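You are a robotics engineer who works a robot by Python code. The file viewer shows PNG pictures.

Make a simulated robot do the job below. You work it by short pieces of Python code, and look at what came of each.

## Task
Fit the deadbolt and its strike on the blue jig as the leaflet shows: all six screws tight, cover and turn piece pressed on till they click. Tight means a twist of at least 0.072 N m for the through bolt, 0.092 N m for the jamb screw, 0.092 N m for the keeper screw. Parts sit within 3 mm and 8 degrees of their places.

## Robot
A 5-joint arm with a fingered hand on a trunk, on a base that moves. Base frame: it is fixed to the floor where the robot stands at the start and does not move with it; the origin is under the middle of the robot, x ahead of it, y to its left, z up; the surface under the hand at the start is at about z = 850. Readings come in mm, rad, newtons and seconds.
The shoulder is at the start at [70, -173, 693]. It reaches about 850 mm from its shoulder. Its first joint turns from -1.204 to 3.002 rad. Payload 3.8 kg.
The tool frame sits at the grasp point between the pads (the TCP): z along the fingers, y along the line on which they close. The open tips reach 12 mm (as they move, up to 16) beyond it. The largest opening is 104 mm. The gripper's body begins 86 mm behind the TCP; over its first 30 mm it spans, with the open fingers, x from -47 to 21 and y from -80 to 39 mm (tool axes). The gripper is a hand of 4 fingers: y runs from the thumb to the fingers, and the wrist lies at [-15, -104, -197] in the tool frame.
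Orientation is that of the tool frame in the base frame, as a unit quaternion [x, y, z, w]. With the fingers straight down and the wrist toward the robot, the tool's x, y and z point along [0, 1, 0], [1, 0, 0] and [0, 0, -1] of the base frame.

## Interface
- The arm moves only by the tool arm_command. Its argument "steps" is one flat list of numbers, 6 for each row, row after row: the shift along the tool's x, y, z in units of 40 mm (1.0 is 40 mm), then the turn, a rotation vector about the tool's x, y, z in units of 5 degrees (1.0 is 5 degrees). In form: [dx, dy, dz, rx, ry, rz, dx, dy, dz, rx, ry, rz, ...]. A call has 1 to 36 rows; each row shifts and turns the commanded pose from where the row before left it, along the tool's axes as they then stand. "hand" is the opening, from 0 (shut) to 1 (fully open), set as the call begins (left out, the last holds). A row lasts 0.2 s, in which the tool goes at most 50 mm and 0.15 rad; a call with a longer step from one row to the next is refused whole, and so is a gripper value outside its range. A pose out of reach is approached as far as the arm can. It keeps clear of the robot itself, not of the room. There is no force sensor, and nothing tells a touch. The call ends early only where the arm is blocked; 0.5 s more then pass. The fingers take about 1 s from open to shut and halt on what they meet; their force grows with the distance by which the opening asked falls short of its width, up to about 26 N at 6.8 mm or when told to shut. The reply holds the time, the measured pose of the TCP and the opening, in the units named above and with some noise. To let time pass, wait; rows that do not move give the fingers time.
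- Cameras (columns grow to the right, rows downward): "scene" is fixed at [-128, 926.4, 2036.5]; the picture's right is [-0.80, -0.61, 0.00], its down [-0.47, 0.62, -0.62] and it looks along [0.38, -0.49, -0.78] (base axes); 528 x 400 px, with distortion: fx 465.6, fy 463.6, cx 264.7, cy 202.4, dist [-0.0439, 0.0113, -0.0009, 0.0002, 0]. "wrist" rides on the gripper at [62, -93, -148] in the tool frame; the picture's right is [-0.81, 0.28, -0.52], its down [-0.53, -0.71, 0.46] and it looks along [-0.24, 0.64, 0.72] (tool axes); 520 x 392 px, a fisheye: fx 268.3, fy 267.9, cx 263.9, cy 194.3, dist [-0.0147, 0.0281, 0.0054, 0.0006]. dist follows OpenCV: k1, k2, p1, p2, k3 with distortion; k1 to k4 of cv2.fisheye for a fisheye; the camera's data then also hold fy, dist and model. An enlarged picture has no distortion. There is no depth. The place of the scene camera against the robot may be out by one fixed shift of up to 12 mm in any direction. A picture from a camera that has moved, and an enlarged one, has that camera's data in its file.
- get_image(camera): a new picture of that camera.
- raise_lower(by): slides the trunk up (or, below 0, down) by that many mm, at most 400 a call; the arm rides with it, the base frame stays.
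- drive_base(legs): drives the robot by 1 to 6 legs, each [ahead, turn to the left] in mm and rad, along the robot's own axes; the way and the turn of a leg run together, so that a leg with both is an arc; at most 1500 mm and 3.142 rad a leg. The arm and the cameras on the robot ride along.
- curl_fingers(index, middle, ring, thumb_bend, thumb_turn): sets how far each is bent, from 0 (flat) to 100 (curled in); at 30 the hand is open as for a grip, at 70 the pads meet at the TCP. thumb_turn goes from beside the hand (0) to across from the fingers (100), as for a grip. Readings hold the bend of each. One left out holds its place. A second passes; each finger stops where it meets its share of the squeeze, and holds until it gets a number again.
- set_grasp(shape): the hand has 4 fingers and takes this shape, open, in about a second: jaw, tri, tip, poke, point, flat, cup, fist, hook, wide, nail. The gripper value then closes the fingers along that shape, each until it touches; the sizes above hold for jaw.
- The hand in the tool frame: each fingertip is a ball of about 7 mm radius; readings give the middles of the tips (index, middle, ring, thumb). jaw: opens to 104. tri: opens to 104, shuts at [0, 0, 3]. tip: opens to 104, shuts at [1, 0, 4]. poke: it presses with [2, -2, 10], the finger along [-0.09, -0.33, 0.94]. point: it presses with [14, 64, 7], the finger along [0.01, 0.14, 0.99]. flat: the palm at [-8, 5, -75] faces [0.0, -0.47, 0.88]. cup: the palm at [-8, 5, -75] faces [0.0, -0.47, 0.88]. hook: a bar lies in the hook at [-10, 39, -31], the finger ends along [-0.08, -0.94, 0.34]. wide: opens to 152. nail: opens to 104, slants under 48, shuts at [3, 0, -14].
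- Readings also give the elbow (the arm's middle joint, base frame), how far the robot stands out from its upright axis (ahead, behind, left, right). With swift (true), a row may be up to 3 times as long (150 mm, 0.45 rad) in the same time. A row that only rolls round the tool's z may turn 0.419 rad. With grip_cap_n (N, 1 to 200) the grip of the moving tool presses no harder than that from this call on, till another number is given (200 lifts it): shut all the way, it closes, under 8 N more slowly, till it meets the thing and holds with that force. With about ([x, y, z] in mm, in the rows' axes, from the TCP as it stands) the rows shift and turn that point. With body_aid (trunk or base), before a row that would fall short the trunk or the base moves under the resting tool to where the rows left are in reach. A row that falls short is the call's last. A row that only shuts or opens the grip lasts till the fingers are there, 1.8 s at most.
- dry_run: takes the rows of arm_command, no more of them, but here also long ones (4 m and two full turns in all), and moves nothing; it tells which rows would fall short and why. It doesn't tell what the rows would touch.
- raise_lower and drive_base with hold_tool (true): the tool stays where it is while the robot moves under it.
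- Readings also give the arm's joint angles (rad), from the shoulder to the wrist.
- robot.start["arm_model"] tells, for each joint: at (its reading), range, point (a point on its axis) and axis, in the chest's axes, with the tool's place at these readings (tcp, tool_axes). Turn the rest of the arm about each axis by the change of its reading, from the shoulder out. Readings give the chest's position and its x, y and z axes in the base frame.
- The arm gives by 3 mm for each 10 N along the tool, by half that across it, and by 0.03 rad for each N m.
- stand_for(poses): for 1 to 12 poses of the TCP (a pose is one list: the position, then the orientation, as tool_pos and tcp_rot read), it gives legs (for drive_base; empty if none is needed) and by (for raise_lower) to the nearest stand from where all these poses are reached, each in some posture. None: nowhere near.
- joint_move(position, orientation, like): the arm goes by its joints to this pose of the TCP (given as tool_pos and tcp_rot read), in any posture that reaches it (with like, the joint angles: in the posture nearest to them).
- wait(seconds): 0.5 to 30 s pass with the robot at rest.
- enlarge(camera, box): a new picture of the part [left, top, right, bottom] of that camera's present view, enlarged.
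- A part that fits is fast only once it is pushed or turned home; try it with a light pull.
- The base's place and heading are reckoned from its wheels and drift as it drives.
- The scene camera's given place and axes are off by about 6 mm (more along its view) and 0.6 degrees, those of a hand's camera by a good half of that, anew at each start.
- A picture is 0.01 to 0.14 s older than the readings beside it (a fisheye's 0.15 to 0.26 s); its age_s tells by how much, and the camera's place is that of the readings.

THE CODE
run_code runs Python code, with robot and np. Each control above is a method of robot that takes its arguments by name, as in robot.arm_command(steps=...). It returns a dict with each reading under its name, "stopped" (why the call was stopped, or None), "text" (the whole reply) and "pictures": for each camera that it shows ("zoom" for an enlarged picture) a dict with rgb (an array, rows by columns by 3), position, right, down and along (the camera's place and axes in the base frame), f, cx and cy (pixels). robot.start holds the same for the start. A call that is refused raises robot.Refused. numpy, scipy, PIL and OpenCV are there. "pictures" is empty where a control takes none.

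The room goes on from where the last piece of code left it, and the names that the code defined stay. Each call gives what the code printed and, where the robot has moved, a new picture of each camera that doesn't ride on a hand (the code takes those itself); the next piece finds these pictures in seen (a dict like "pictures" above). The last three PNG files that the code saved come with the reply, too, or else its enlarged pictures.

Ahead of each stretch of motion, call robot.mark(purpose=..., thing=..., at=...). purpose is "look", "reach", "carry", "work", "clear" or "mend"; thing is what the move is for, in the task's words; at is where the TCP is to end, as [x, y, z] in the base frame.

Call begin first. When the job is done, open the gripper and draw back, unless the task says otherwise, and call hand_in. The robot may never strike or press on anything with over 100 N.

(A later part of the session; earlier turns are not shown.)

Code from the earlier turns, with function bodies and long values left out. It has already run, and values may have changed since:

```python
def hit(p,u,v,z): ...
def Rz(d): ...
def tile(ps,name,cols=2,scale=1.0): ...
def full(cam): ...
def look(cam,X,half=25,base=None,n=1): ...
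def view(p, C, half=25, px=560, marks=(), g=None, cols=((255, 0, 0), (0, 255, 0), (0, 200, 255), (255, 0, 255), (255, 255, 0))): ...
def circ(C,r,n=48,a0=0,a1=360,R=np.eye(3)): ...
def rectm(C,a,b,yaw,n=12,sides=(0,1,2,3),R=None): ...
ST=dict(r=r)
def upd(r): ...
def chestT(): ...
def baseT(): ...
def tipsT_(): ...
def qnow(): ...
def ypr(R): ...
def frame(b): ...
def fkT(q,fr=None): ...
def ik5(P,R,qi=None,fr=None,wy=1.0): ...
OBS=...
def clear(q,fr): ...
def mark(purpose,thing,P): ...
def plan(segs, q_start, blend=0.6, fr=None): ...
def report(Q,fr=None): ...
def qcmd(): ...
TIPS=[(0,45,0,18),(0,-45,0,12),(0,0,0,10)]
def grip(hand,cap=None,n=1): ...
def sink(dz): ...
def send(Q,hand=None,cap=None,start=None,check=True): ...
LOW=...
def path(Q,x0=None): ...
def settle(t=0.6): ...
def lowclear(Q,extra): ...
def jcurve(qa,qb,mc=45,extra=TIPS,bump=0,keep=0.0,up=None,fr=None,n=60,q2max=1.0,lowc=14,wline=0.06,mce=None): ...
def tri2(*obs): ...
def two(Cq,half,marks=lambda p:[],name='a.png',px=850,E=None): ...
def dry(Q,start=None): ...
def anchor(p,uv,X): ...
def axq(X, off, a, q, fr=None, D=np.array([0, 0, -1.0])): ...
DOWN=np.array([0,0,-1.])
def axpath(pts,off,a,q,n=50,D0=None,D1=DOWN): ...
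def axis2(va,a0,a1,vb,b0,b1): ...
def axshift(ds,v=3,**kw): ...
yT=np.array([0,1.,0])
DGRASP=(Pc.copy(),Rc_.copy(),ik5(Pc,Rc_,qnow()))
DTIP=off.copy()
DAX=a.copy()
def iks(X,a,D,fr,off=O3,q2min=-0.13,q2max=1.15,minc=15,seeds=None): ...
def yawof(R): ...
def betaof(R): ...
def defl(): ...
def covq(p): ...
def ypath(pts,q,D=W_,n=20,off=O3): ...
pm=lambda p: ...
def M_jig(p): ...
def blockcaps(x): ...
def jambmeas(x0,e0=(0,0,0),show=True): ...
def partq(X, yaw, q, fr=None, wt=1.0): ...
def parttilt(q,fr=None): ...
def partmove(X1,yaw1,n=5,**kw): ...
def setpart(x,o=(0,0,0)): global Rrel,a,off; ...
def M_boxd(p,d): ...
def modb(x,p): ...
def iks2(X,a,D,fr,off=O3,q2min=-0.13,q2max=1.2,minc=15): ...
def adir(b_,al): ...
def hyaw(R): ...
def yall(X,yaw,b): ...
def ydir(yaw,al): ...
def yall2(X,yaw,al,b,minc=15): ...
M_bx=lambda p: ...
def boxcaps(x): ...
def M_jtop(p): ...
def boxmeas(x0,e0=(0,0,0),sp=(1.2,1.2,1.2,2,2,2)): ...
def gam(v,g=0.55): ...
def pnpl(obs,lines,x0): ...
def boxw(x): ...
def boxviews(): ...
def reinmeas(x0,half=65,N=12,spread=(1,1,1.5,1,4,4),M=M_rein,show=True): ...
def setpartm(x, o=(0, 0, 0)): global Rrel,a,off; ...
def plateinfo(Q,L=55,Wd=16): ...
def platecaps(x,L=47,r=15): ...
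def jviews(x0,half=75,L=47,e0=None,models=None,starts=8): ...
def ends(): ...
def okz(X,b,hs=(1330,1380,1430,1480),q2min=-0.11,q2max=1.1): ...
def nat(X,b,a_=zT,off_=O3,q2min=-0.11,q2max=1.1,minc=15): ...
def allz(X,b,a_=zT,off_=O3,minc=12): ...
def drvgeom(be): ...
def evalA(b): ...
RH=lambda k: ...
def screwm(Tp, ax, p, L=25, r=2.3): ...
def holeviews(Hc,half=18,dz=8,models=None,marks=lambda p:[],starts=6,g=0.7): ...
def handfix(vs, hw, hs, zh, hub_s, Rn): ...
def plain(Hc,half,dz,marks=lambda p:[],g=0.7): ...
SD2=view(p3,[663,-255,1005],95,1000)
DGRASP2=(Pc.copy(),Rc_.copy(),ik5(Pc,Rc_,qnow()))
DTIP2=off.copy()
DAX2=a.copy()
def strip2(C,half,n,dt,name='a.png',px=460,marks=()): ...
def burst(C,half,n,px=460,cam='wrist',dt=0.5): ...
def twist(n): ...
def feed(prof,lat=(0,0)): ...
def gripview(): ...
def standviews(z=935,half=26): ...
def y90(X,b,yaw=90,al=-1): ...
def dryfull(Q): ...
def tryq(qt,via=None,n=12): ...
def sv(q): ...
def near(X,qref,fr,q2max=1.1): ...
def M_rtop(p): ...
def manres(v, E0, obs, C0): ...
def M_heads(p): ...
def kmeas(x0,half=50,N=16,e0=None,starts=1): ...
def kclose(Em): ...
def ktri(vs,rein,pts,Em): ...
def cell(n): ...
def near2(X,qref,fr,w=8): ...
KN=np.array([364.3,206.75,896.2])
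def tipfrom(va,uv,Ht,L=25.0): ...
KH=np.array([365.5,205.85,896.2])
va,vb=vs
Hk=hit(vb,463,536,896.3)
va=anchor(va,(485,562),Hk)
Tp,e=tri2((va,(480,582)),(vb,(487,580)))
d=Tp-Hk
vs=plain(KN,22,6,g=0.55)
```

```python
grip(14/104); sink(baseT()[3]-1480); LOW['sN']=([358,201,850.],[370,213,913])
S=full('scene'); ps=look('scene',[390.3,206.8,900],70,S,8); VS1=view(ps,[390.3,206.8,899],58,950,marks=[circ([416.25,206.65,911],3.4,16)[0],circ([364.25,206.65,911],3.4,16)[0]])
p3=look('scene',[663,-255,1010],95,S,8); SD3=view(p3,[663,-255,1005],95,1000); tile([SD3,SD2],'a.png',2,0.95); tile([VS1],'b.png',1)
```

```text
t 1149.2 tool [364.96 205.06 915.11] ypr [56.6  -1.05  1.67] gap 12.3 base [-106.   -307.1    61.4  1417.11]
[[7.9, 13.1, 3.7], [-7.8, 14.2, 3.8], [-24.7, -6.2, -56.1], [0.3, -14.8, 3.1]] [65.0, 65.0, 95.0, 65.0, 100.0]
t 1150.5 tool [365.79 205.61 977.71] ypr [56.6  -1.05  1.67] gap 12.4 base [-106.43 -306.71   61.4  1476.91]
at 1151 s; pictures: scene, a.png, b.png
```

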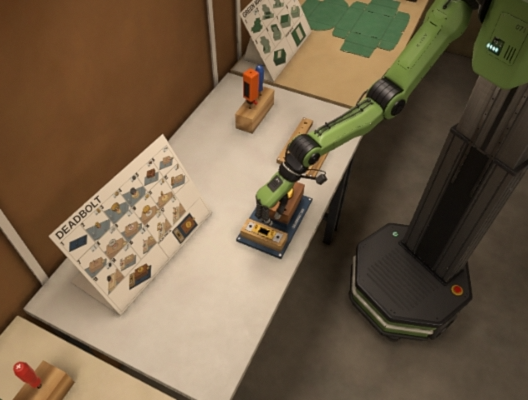

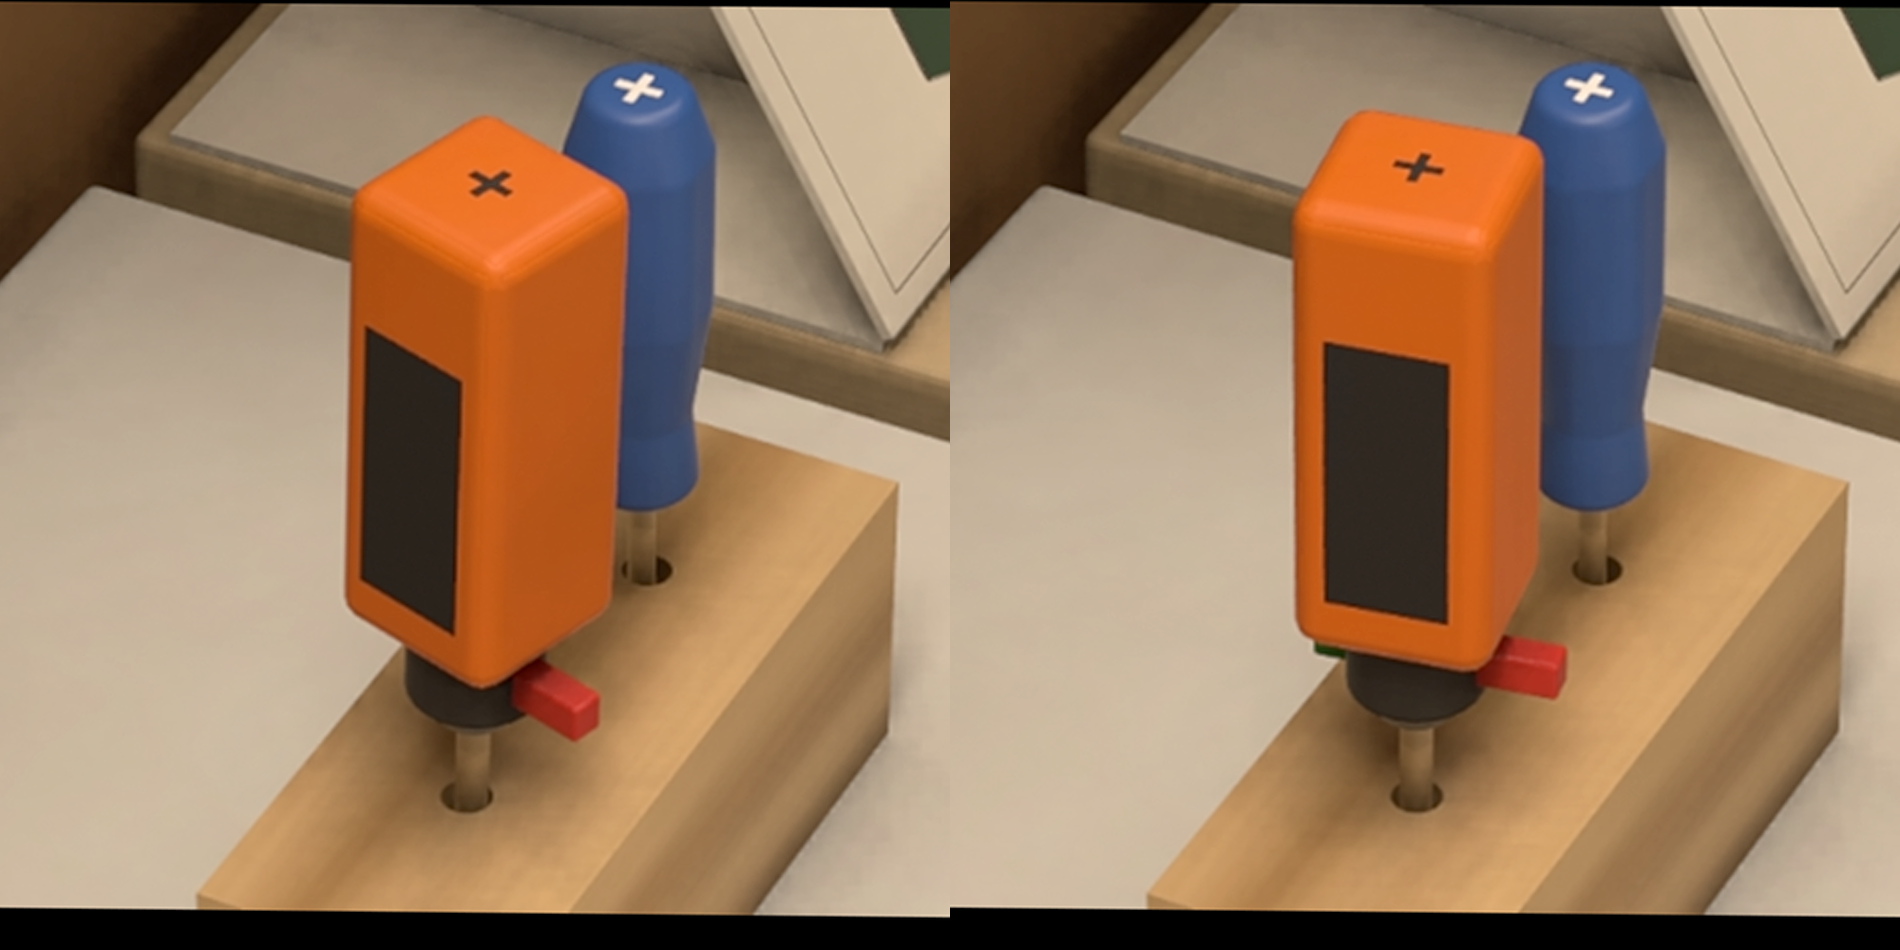

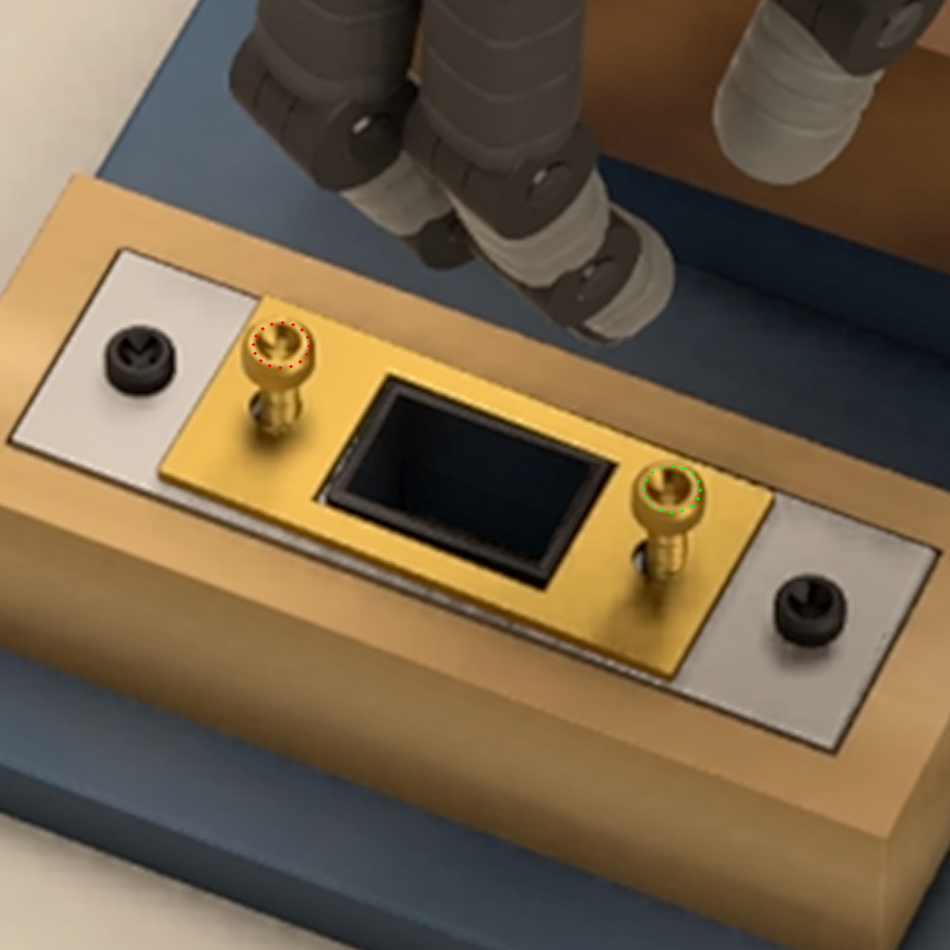

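```python
A1=hit(SD3,367/.95,326/.95,1045); B1=hit(SD3,463/.95,381/.95,1045); YD=np.degrees(np.arctan2(*(A1-B1)[1::-1])); print('yaw',YD,'top',hit(SD3,490/.95,184/.95,1076),'hole',hit(SD3,467/.95,796/.95,920),'was',hit(SD2,492.6,175.8,1076))
A2=hit(SD3,361/.95,579/.95,975); B2=hit(SD3,455/.95,635/.95,975); print(np.degrees(np.arctan2(*(A2-B2)[1::-1])))
OB0=dict(OBS); OBS.pop('drv'); OBS.pop('tab'); b0=baseT()
GP=np.array([664.5,-254.5,1035.])
for yd in (YD,-8,0):
  for h in (1420,1450,1480):
    b=np.r_[b0[:3],h]; fr=frame(b)
    s=iks(GP,yT,Rz(yd)[:,0],fr,off=np.array([-7.,0,0]),minc=5,seeds=[np.array([0.3,0.7,1.5,-1.0,0.5])])
    if not s: print(h,'none'); continue
    be=betaof(fkT(s[0],fr)[1]); aD,og=drvgeom(be); tip=og*0.7+180*aD; print(round(yd),h,'beta',round(be,1),s[0].round(2),clear(s[0],fr))
    for nm,X in (('near',[364.2,206.8,895]),('far',[416.2,206.8,895]),('stand up',[665.3,-255.8,935])):
        q_=axq(np.array(X,float),tip,aD,np.array([0.6,0.0,1.3,-1.3,-0.5]) if 'st' not in nm else s[0],fr); P,R=fkT(q_,fr); print('    ',nm,q_.round(2),round(yawof(R)),np.linalg.norm(P+R@tip-X).round(1),clear(q_,fr))
OBS.update(OB0); print(DGRASP[0],ypr(DGRASP[1]),betaof(DGRASP[1]),DTIP,DAX); print(DGRASP2[0],ypr(DGRASP2[1]),DTIP2,DAX2)
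```

```text
yaw -16.824362010511557 top [ 660.491 -256.722 1076.   ] hole [ 665.247 -255.999  920.   ] was [ 666.911 -259.884 1076.   ]
-16.795188026170788
-17 1420 beta -20.9 [ 0.44  0.82  1.06 -1.54  0.86] (77, 'blue')
     near [ 0.61 -0.02  1.44 -1.32 -0.6 ] 89 0.0 (254, 'leaflet2')
     far [ 0.69  0.05  1.29 -1.26 -0.51] 82 0.0 (205, 'leaflet')
     stand up [ 0.56  0.88  1.15 -1.77  0.83] -23 0.0 (138, 'blue')
-17 1450 beta -19.2 [ 0.42  0.79  1.   -1.45  0.9 ] (75, 'blue')
     near [ 0.59 -0.02  1.37 -1.25 -0.55] 87 0.0 (251, 'leaflet2')
     far [ 0.68  0.05  1.22 -1.18 -0.46] 81 0.0 (201, 'leaflet')
     stand up [ 0.53  0.86  1.09 -1.71  0.91] -25 0.0 (137, 'blue')
-17 1480 beta -17.0 [ 0.41  0.77  0.94 -1.35  0.94] (73, 'blue')
     near [ 0.58 -0.02  1.29 -1.17 -0.49] 84 0.0 (247, 'leaflet2')
     far [ 0.67  0.05  1.13 -1.1  -0.41] 78 0.0 (197, 'leaflet')
     stand up [ 0.52  0.83  1.02 -1.64  0.99] -28 0.0 (135, 'blue')
-8 1420 beta -24.8 [ 0.39  0.82  1.13 -1.51  0.74] (84, 'blue')
     near [ 0.59 -0.03  1.47 -1.3  -0.69] 93 0.0 (259, 'leaflet2')
     far [ 0.67  0.04  1.32 -1.23 -0.6 ] 87 0.0 (213, 'leaflet')
     stand up [ 0.51  0.89  1.2  -1.74  0.71] -15 0.0 (142, 'blue')
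-8 1450 beta -22.9 [ 0.37  0.8   1.07 -1.42  0.78] (82, 'blue')
     near [ 0.57 -0.03  1.4  -1.22 -0.65] 91 0.0 (257, 'leaflet2')
     far [ 0.65  0.05  1.25 -1.16 -0.56] 85 0.0 (209, 'leaflet')
     stand up [ 0.49  0.86  1.14 -1.68  0.79] -17 0.0 (140, 'blue')
-8 1480 beta -20.8 [ 0.36  0.77  0.99 -1.31  0.82] (80, 'blue')
     near [ 0.56 -0.02  1.32 -1.15 -0.59] 89 0.0 (253, 'leaflet2')
     far [ 0.65  0.05  1.16 -1.08 -0.51] 83 0.0 (205, 'leaflet')
     stand up [ 0.48  0.84  1.08 -1.61  0.87] -20 0.0 (139, 'blue')
0 1420 beta -28.4 [ 0.34  0.83  1.19 -1.47  0.64] (90, 'blue')
     near [ 0.56 -0.04  1.5  -1.27 -0.77] 96 0.0 (263, 'table')
     far [ 0.64  0.04  1.35 -1.2  -0.69] 90 0.0 (219, 'leaflet2')
     stand up [ 0.47  0.89  1.25 -1.71  0.61] -7 0.0 (145, 'blue')
0 1450 beta -26.4 [ 0.32  0.81  1.13 -1.38  0.68] (88, 'blue')
     near [ 0.55 -0.03  1.42 -1.2  -0.73] 95 0.0 (262, 'leaflet2')
     far [ 0.63  0.04  1.28 -1.13 -0.64] 89 0.0 (216, 'leaflet')
     stand up [ 0.45  0.87  1.2  -1.65  0.69] -10 0.0 (144, 'blue')
0 1480 beta -24.2 [ 0.31  0.78  1.05 -1.28  0.71] (86, 'blue')
     near [ 0.54 -0.03  1.34 -1.12 -0.68] 92 0.0 (258, 'leaflet2')
     far [ 0.63  0.04  1.18 -1.06 -0.59] 86 0.0 (211, 'leaflet')
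     stand up [ 0.44  0.84  1.13 -1.58  0.76] -12 0.0 (142, 'blue')
[ 665.6   -243.404 1035.284] [ -0.     -0.    -21.808] -22.372067446239697 [ 59.191   1.    170.595] [0.381 0.    0.925]
[ 664.117 -245.443 1035.015] [  9.691   4.643 -27.19 ] [ 77.897   0.    162.596] [0.481 0.    0.876]
at 1151 s; pictures: none, as the robot has not moved
```

```python
GP=np.array([663.0,-255.6,1035.])
mark('reach','power driver',GP+[2,7,0]); upd(robot.set_grasp(shape='jaw'))
q=qcmd(); fr=chestT(); vD=Rz(YD)[:,0]; wD=Rz(YD)[:,1]
OB0=dict(OBS); OBS.pop('drv'); OBS.pop('tab')
qg=iks(GP,yT,vD,fr,off=np.array([-7.,0,0]),minc=8,seeds=[np.array([0.41,0.77,0.94,-1.35,0.94])])[0]; OBS.update(OB0)
BG=betaof(fkT(qg)[1]); aD,offG=drvgeom(BG); offG=offG*0.7; qg=axq(GP,offG,yT,qg,D=vD); BG=betaof(fkT(qg)[1]); aD,offG=drvgeom(BG); offG=offG*0.7; print(BG,offG,fkT(qg)[0])
qp=axq(GP+52*wD+[0,0,38],offG,yT,qg,D=vD); print(qp.round(2),fkT(qp)[0],clear(qp,fr),betaof(fkT(qp)[1]))
qsx=jcurve(q,qp,bump=35,lowc=32); Q=plan([(qsx,44)],q); report(Q); path(Q); lc=[lowclear([q_],TIPS) for q_ in Q]; print(lc); print(dry(Q))
```

```text
-17.64747022268859 [-6.671 -0.     2.122] [ 665.026 -248.9   1034.987]
[ 0.53  0.76  0.96 -1.4   0.93] [ 680.066 -199.163 1073.737] (55, 'drv') -11.599790991914418
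rows 15 clear (55, 'drv') end [ 680.1 -199.2 1073.7] [-16.82  -3.33 -11.03] [ 0.53  0.76  0.96 -1.4   0.93]
[[ 372.5  200.   982.    55.8   -1.5    0.7    0. ]
 [ 389.1  184.1  991.3   53.1   -2.5   -1.6    0.1]
 [ 412.2  160.  1004.2   48.9   -3.8   -4.5    0.1]
 [ 438.6  130.  1018.3   43.5   -5.3   -7.5    0.2]
 [ 464.9   98.3 1031.3   37.7   -6.7   -9.8    0.2]
 [ 490.8   65.7 1042.8   31.4   -8.   -11.6    0.3]
 [ 516.4   32.4 1052.7   24.9   -9.   -12.7    0.4]
 [ 541.9   -1.4 1060.9   18.2   -9.6  -13.3    0.4]
 [ 567.3  -35.7 1067.3   11.4   -9.8  -13.5    0.5]
 [ 592.5  -70.4 1071.8    4.7   -9.5  -13.3    0.6]
 [ 617.5 -105.5 1074.6   -1.7   -8.6  -12.8    0.6]
 [ 641.5 -140.3 1075.5   -7.8   -7.1  -12.2    0.7]
 [ 661.4 -170.1 1075.2  -12.5   -5.4  -11.6    0.7]
 [ 674.9 -191.  1074.3  -15.7   -4.   -11.2    0.7]
 [ 680.1 -199.2 1073.7  -16.8   -3.3  -11.     0.8]]
[37.2, 37.3, 33.6, 45.4, 60.4, 77.4, 98.8, 126.0, 156.2, 186.6, 214.0, 222.7, 230.4, 236.0, 238.1]
every row is in reach
at 1152 s; pictures: scene
```

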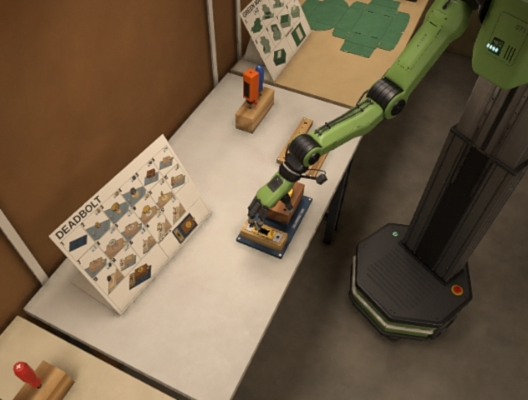

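```python
send(Q,hand=72/104,cap=200); settle(0.5); print(ST['r']['fingertips'],tipsT_().round(1))
ST['E']=(GP.copy(),np.zeros(6))
mk=[circ([665.2,-256,920],5.5,24)[0],rectm([660.5,-256.7,1073],40,40,YD,8)[0],rectm([663.7,-256.2,968],40,40,YD,8)[0]]
pw=look('wrist',np.array([662,-250,1010.]),105,None,2); vw=view(pw,[662,-250,1010],95,900,marks=mk)
ps=look('scene',np.array([662,-245,1020.]),100,S,4); vsn=view(ps,[662,-245,1020],95,900,marks=mk+[tipsT_()]); tile([vw,vsn],'a.png',2)
```

```text
t 1155.2 tool [ 680.1  -199.49 1073.01] ypr [-16.87  -3.6  -11.06] gap 73.4 base [-106.45 -306.81   61.4  1476.91]
[[6.2, 43.1, 3.8], [-12.1, 42.5, 4.3], [-27.3, 42.7, 0.3], [0.1, -43.6, 2.8]] [[ 723.  -207.  1068. ]
 [ 717.2 -224.  1071.2]
 [ 713.3 -237.6 1078.2]
 [ 638.3 -187.3 1070.5]]
at 1156 s; pictures: scene, a.png
```

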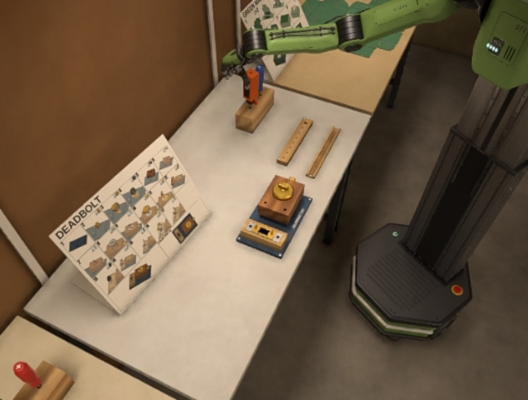

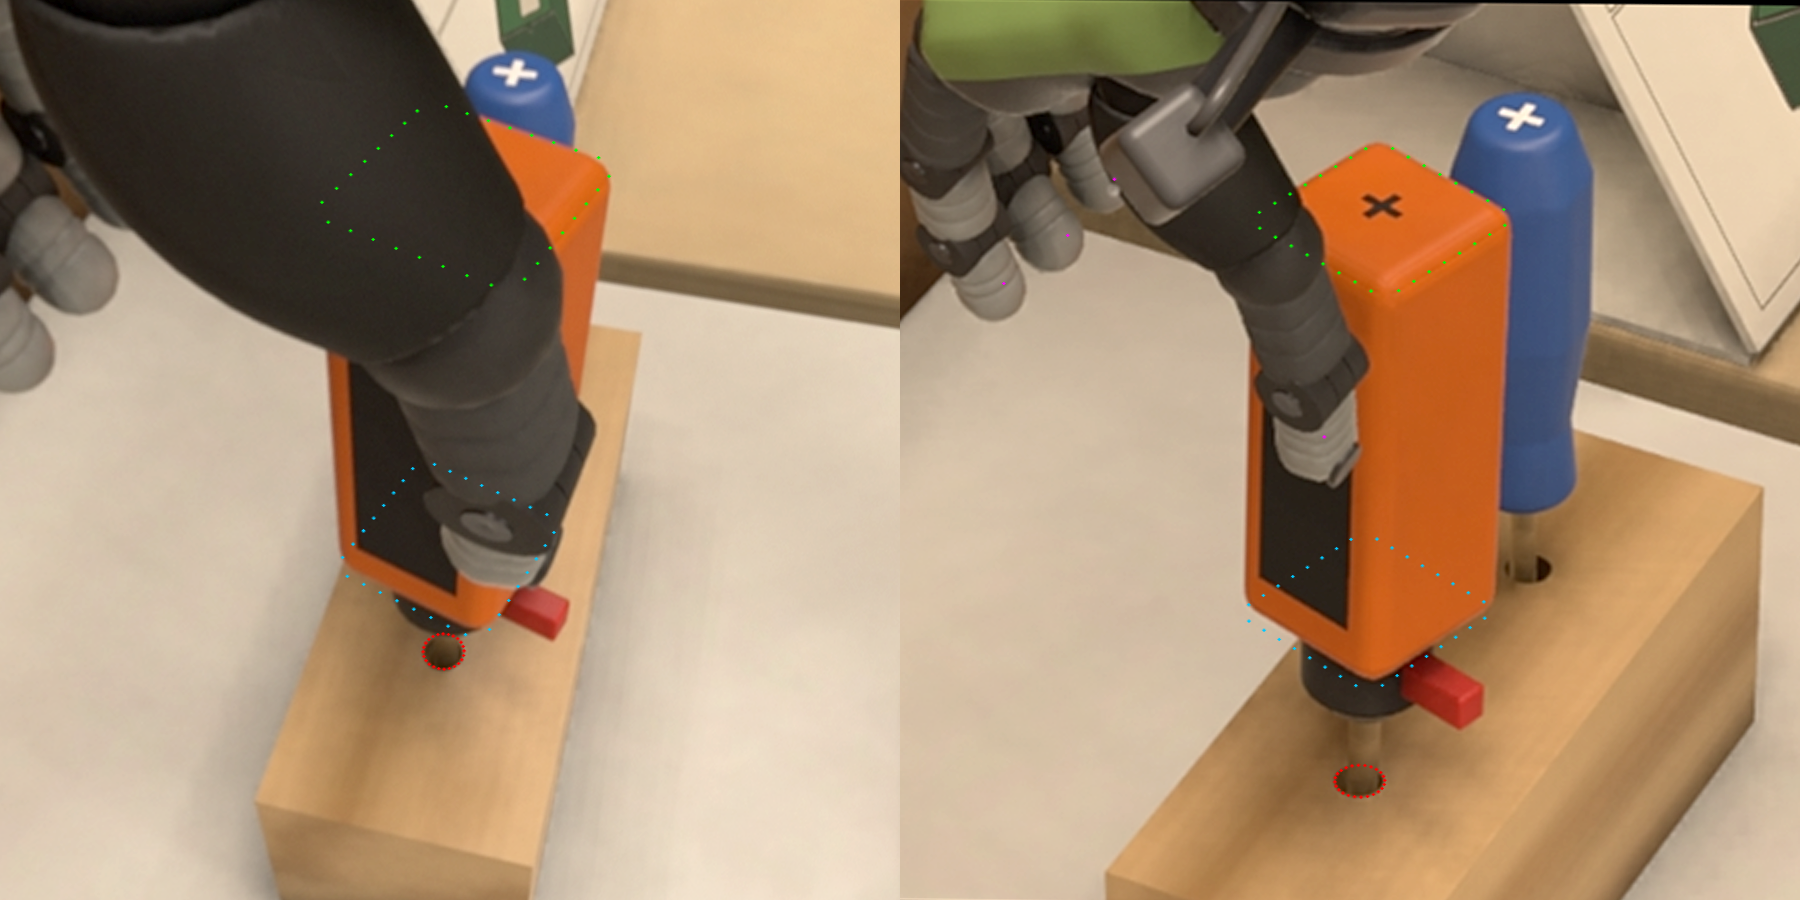

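```python
GP=np.array([662.8,-257.3,1035.])
q=ik5(*ST['cmd'],qnow()); qsx=axpath([GP+22*wD+[0,0,13],GP],offG,yT,q,n=20,D1=vD); Q=plan([(qsx,18)],q); report(Q)
send(Q,hand=60/104); settle(0.5); defl(); T=tipsT_(); print(((T-[661.7,-256.5,0])@Rz(YD)).round(1))
pw=look('wrist',np.array([662,-255,1010.]),85,None,2); vw=view(pw,[662,-255,1005],85,900,marks=[circ([665.2,-256,920],5.5,24)[0],T])
ps=look('scene',np.array([662,-255,1020.]),85,S,4); vs=[vw,view(ps,[662,-255,1020],80,900,marks=[T])]; tile(vs,'a.png',2)
```

```text
rows 5 clear (8, 'drv') end [ 664.8 -250.6 1035. ] [-16.82  -5.1  -16.87] [ 0.4   0.78  0.96 -1.38  0.94]
t 1157.2 tool [ 665.29 -251.39 1034.51] ypr [-16.66  -4.83 -16.78] gap 59.1 base [-106.31 -307.14   61.4  1476.91]
cmd [ 664.83 -250.6  1034.97] defl [ 0.85 -0.87 -0.65] tips [[6.1, 37.1, 3.7], [-10.5, 36.7, 4.6], [-26.9, 37.2, 0.3], [0.5, -37.6, 4.0]] [47.0, 47.0, 47.0, 47.0, 100.0]
[[  39.4   10.8 1028.9]
 [  39.1   -5.3 1033.1]
 [  39.6  -19.6 1042.2]
 [ -35.2    5.1 1030.3]]
at 1158 s; pictures: scene, a.png
```

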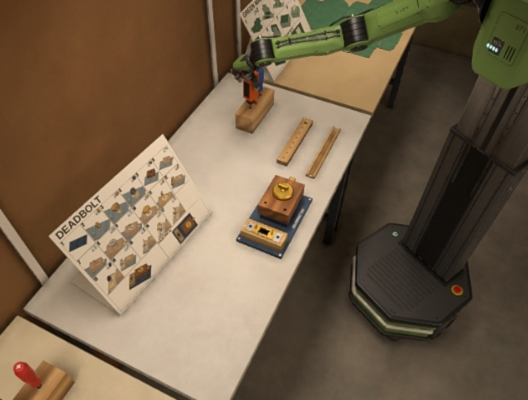

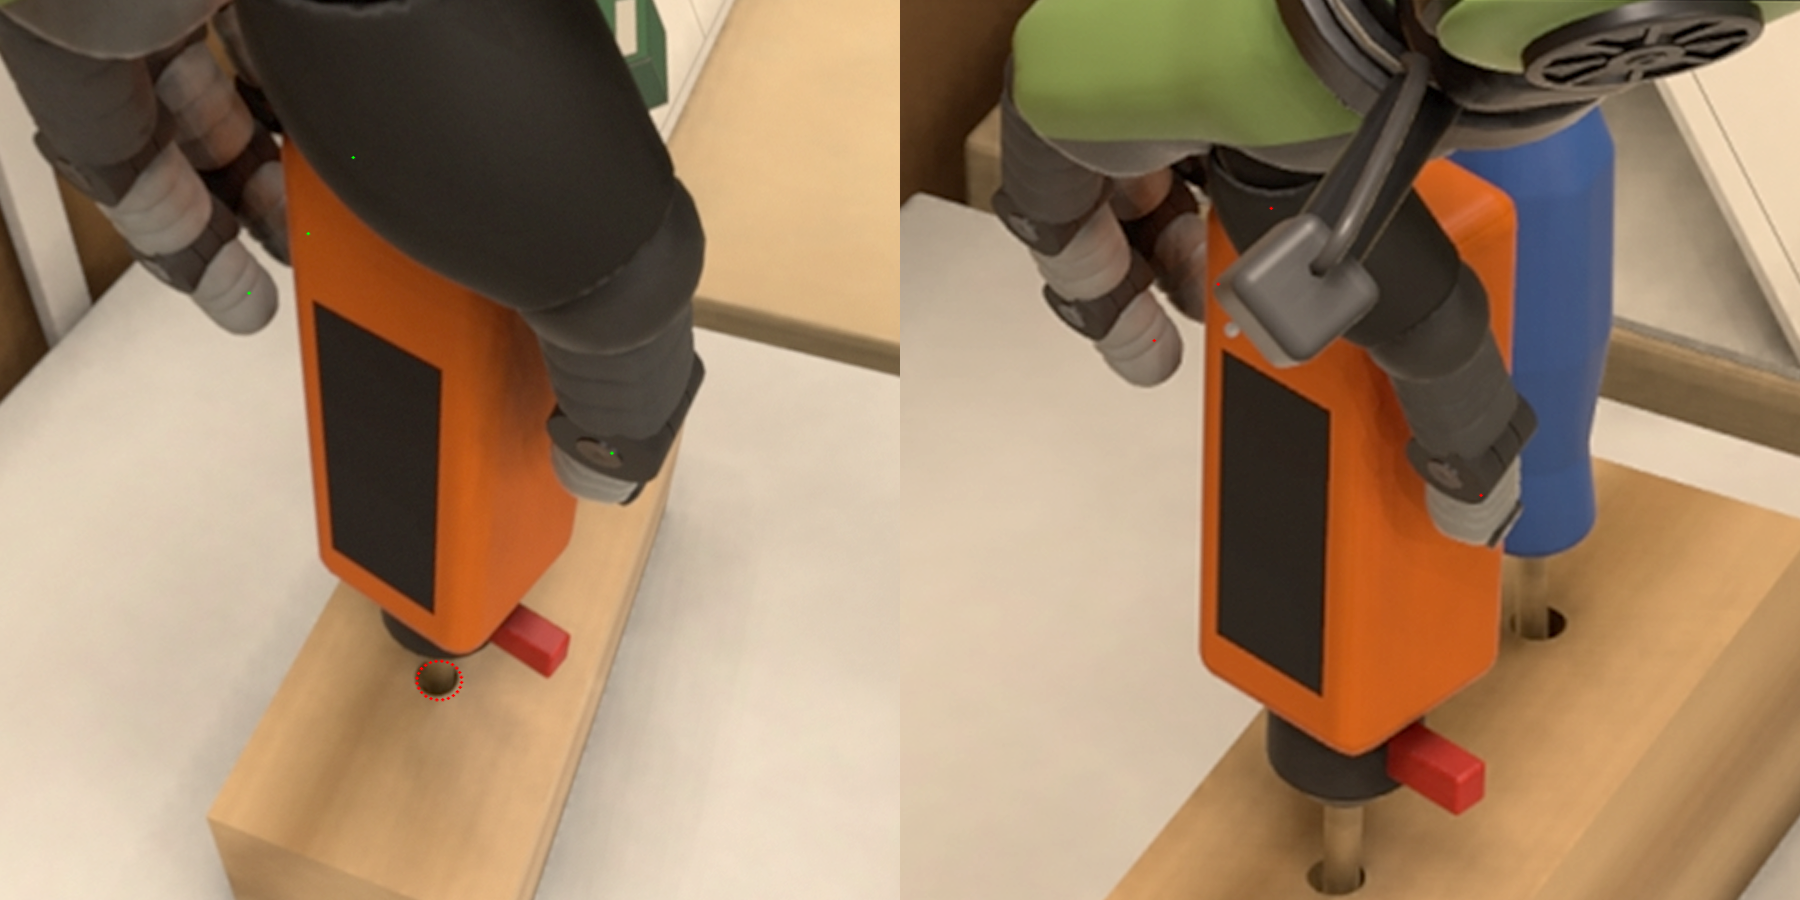

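```python
grip(0,cap=200); settle(0.6); print(ST['r']['finger_gap'],ST['r']['fingertips'])
Pc,Rc_=ST['cmd']; DGRASP3=(Pc.copy(),Rc_.copy(),ik5(Pc,Rc_,qnow()))
pw=look('wrist',np.array([662,-255,1010.]),85,None,2); vw=view(pw,[662,-255,1005],85,900)
ps=look('scene',np.array([662,-255,1010.]),95,S,4); tile([vw,view(ps,[662,-255,1005],90,900)],'a.png',2)
```

```text
t 1159.4 tool [ 664.92 -250.71 1033.11] ypr [-16.66  -4.99 -16.74] gap 33.9 base [-106.37 -306.93   61.4  1476.91]
[[5.1, 24.5, 3.7], [-10.8, 24.1, 4.0], [-28.1, 22.8, -0.1], [1.1, -25.7, 3.7]] [57.0, 57.0, 58.0, 55.0, 100.0]
33.1 [[5.1, 24.5, 3.7], [-10.8, 24.1, 4.0], [-28.1, 22.8, -0.1], [1.5, -27.4, 2.6]]
at 1160 s; pictures: scene, a.png
```

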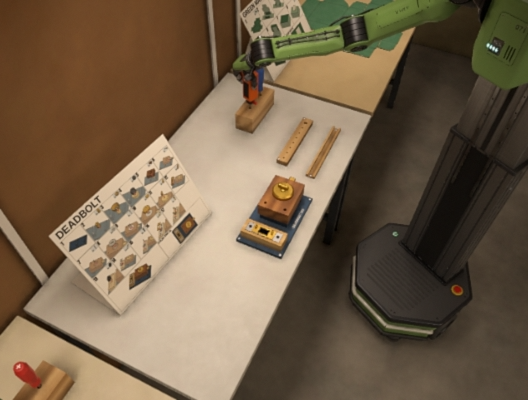

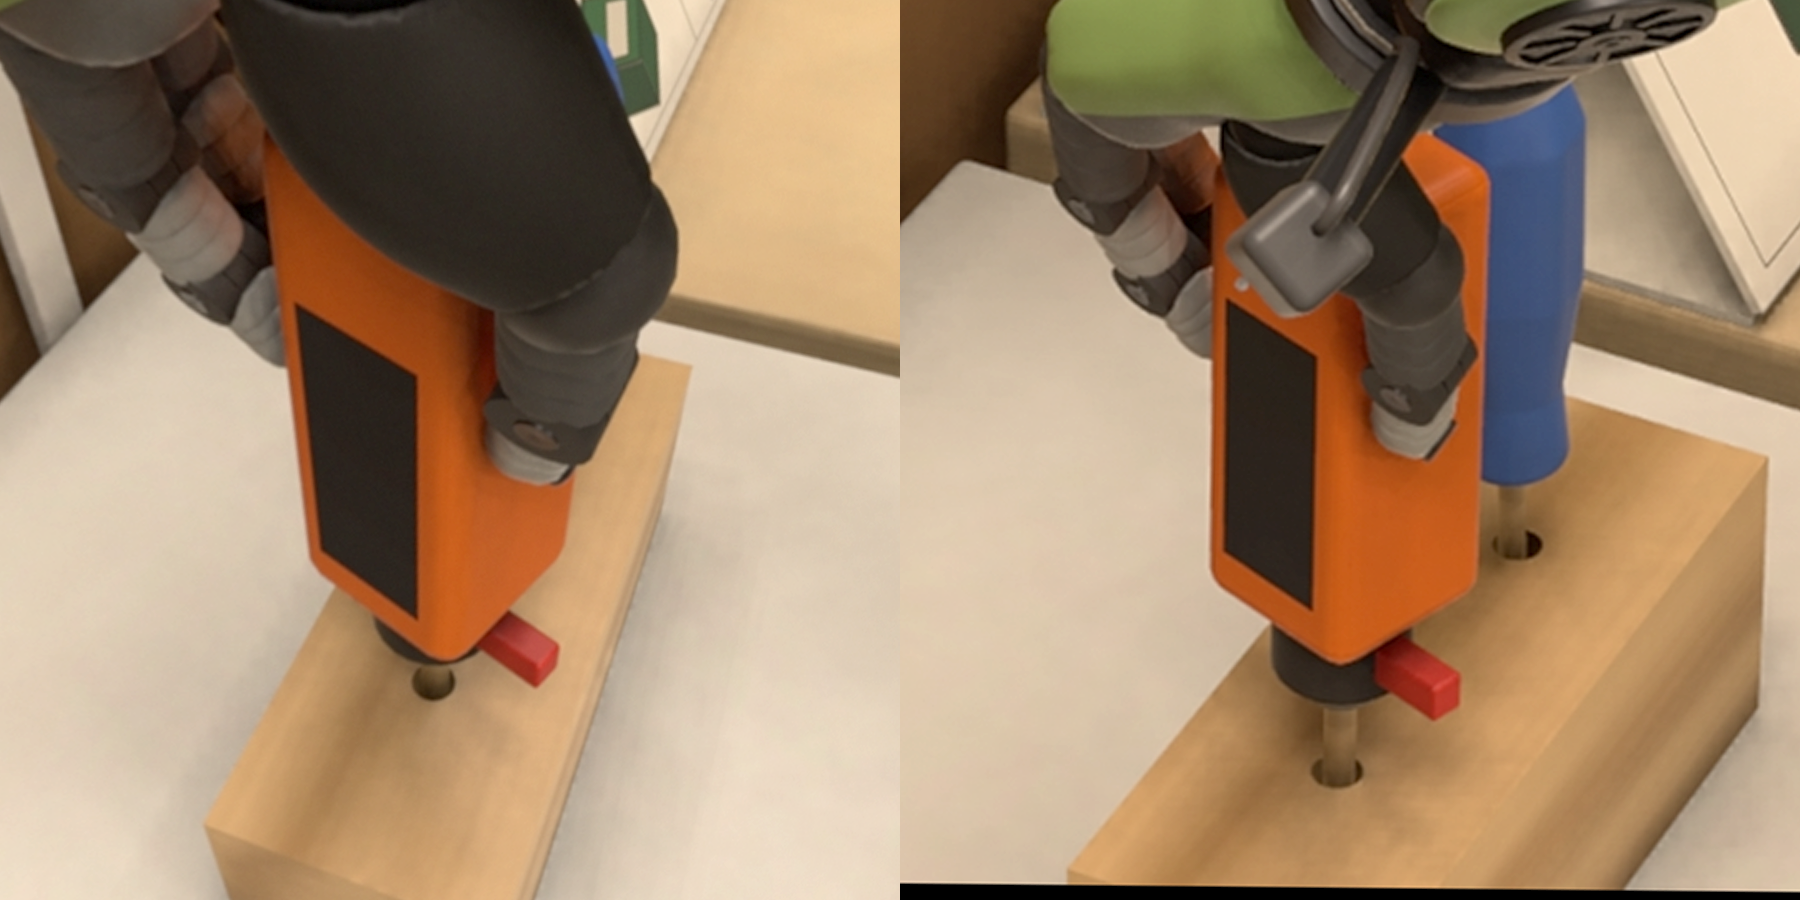

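```python
a=Rc_.T@DOWN; off=(np.array([664.3,-256.3,920.])-Pc)@Rc_; print(a,off)
mark('carry','power driver',Pc+[0,0,77])
axshift([[0,0,5],[0,0,10],[0,0,62]],v=12); settle(0.5); print(ST['r']['finger_gap'],ST['r']['fingertips'])
pw=look('wrist',np.array([665,-255,965.]),60,None,3); vw=view(pw,[665,-255,965],52,950)
ps=look('scene',np.array([665,-255,965.]),60,S,6); vsn=view(ps,[665,-255,965],52,950); vs=[vw,vsn]; tile(vs,'a.png',2)
```

```text
[0.308 0.    0.952] [ 30.029   1.146 111.118]
t 1162.7 tool [ 664.99 -251.33 1111.11] ypr [-26.88  -8.02 -15.85] gap 31.8 base [-105.92 -306.71   61.4  1478.11]
32.1 [[6.6, 24.0, 4.0], [-10.8, 24.1, 4.0], [-27.9, 24.3, 0.0], [0.3, -27.8, 2.9]]
at 1163 s; pictures: scene, a.png
```

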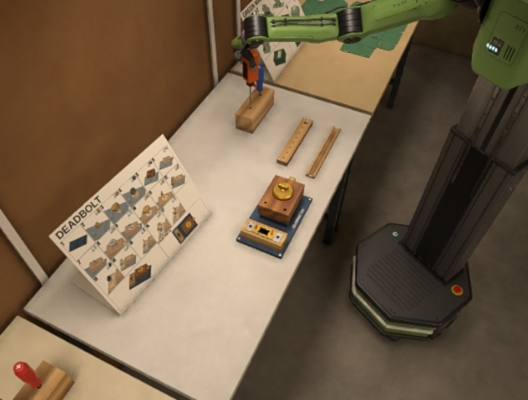

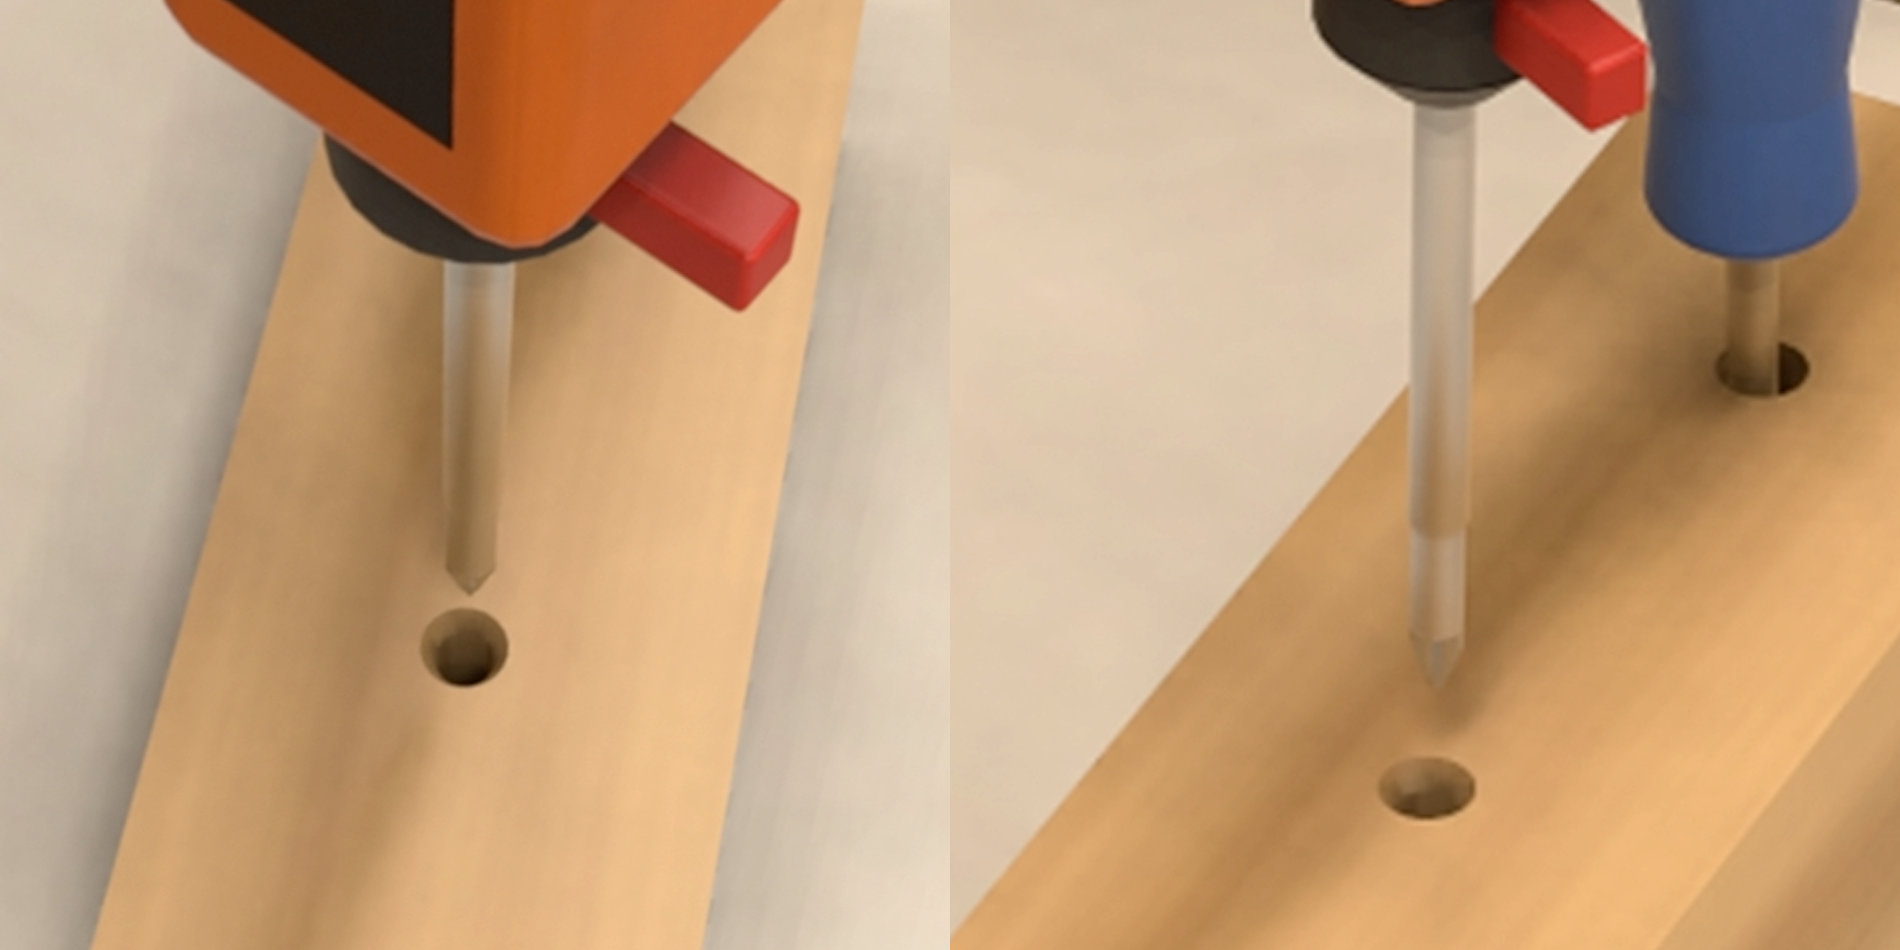

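```python
va,vb=vs; Hh=hit(vb,477,788,920); va=anchor(va,(465,647),Hh); Tp,ax=axis2(va,(470,596),(479,265),vb,(487.5,689),(495,110)); print(Hh)
Pc,Rc_=ST['cmd']; o_=off+65*a; print('by cmd',Pc+Rc_@o_)
off=o_; DTIP3=off.copy(); DAX3=a.copy()
SF=np.array([416.4,206.6,911.]); SN=np.array([364.4,206.6,911.])
q=ik5(*ST['cmd'],qnow())
qsx=axpath([[635,-215,946],[555,-70,965],[488,110,966],[440,190,944],SF+[0.5,0,20]],off,a,q,n=70); qs2=axpath([SF+[0,0,10]],off,a,qsx[-1],n=6)
Q=plan([(qsx,38),(qs2,8)],q); report(Q); print(np.array([np.r_[fkT(x)[0]+fkT(x)[1]@off,x] for x in Q]).round(2))
mark('carry','power driver',fkT(Q[-1])[0])
send(Q); settle(0.6); print(ST['r']['finger_gap'],ST['r']['fingertips'])
ST['E']=(SF.copy(),np.zeros(6))
vs=two(SF+[0,0,25],52,px=950,marks=lambda p:[circ(SF,3.4,20)[0],circ(SN,3.4,20)[0]])
```

```text
tip [ 664.2  -256.04  934.12] [0.26 0.26] dir [ 0.015 -0.009 -1.   ]
[ 664.993 -255.6    920.   ]
by cmd [ 664.3 -256.3  932. ]
rows 21 clear (87, 'drv') end [ 410.7  206.6 1101. ] [78.83 17.29 -3.41] [ 0.68  0.05  1.21 -1.18 -0.43]
[[ 659.01 -249.02  934.69    0.49    0.83    1.08   -1.67    0.98]
 [ 646.07 -230.07  941.07    0.47    0.81    1.18   -1.71    0.96]
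 [ 630.25 -207.03  947.78    0.44    0.79    1.3    -1.75    0.91]
 [ 615.89 -185.13  952.75    0.42    0.77    1.4    -1.76    0.85]
 [ 603.53 -164.98  956.18    0.4     0.74    1.47   -1.75    0.78]
 [ 592.13 -145.19  958.75    0.39    0.72    1.53   -1.74    0.71]
 [ 581.21 -125.01  960.79    0.38    0.69    1.58   -1.71    0.64]
 [ 570.54 -103.92  962.49    0.39    0.65    1.62   -1.69    0.55]
 [ 560.01  -81.45  964.04    0.39    0.61    1.65   -1.66    0.46]
 [ 549.56  -57.11  965.6     0.41    0.57    1.66   -1.63    0.37]
 [ 539.1   -30.52  967.19    0.44    0.52    1.66   -1.6     0.27]
 [ 528.43   -1.4   968.57    0.47    0.46    1.64   -1.56    0.16]
 [ 517.23   30.44  969.3     0.51    0.4     1.61   -1.52    0.06]
 [ 505.16   64.6   968.81    0.55    0.34    1.55   -1.47   -0.05]
 [ 492.14   99.49  966.53    0.6     0.27    1.48   -1.42   -0.15]
 [ 477.68  133.59  961.86    0.64    0.21    1.4    -1.36   -0.23]
 [ 459.97  165.16  953.97    0.68    0.15    1.32   -1.3    -0.31]
 [ 439.74  189.16  943.58    0.69    0.1     1.26   -1.25   -0.37]
 [ 423.61  202.14  934.69    0.69    0.07    1.24   -1.22   -0.41]
 [ 416.74  206.6   927.85    0.68    0.06    1.22   -1.2    -0.43]
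 [ 416.4   206.6   921.      0.68    0.05    1.21   -1.18   -0.43]]
t 1168.5 tool [ 411.68  205.66 1099.91] ypr [78.87 17.55 -3.47] gap 31.7 base [-105.74 -305.83   61.4  1478.41]
31.7 [[6.6, 24.0, 4.0], [-10.8, 24.1, 4.0], [-27.9, 24.3, 0.0], [1.1, -27.2, 3.3]]
at 1169 s; pictures: scene, a.png
```

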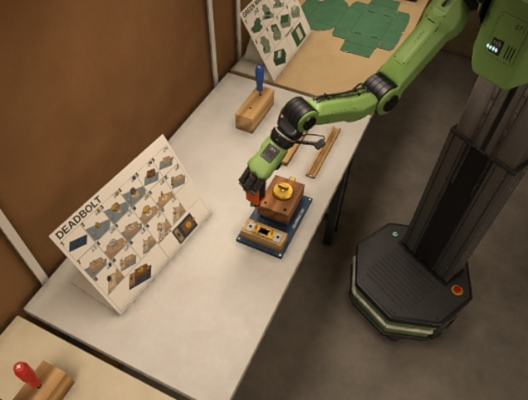

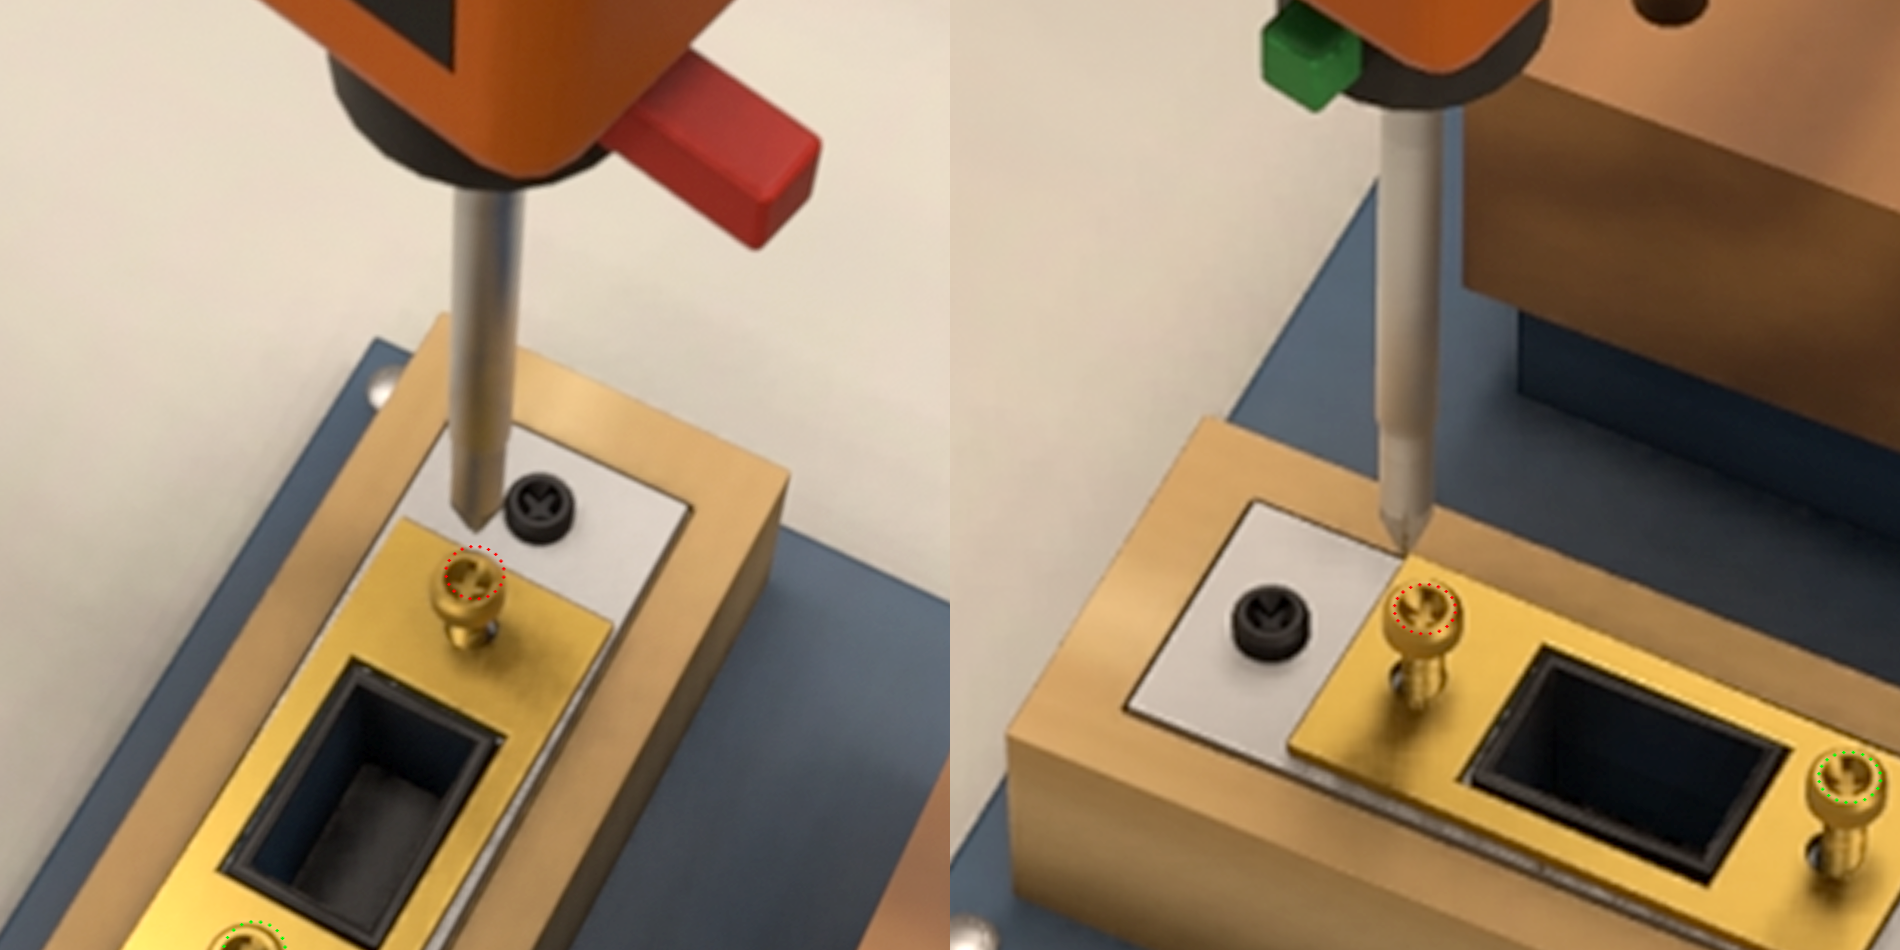

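```python
va,vb=vs; SF=hit(vb,472.5,606,911); print(SF); va=anchor(va,(467,577),SF)
Tp,ax=axis2(va,(475,532),(489,195),vb,(455,557),(463.5,115))
Pc,Rc_=ST['cmd']; print(ax@Rc_,(Tp-Pc)@Rc_,Tp-SF,a,off)
a=ax@Rc_; off=(Tp-Pc)@Rc_; q=ik5(Pc,Rc_,qnow())
qsx=axpath([SF+[0.3,0,5.5],SF+[0,0,2.0]],off,a,q,n=12); Q=plan([(qsx,7)],q); report(Q)
send(Q); settle(0.5)
vs=two(SF+[0,0,3],15,px=800)
```

```text
[416.762 206.366 911.   ]
tip [418.89 206.44 919.04] [0.01 0.01] dir [ 0.004  0.022 -1.   ]
[0.308 0.022 0.951] [ 48.272   1.471 175.595] [2.129 0.073 8.038] [0.308 0.    0.952] [ 50.023   1.146 172.966]
rows 2 clear (202, 'leaflet') end [ 409.1  210.3 1094.9] [80.07 17.17 -4.29] [ 0.7   0.05  1.16 -1.17 -0.45]
t 1169.8 tool [ 407.99  209.66 1094.01] ypr [80.14 17.12 -4.46] gap 31.7 base [-105.63 -305.75   61.4  1478.41]
at 1170 s; pictures: scene, a.png
```

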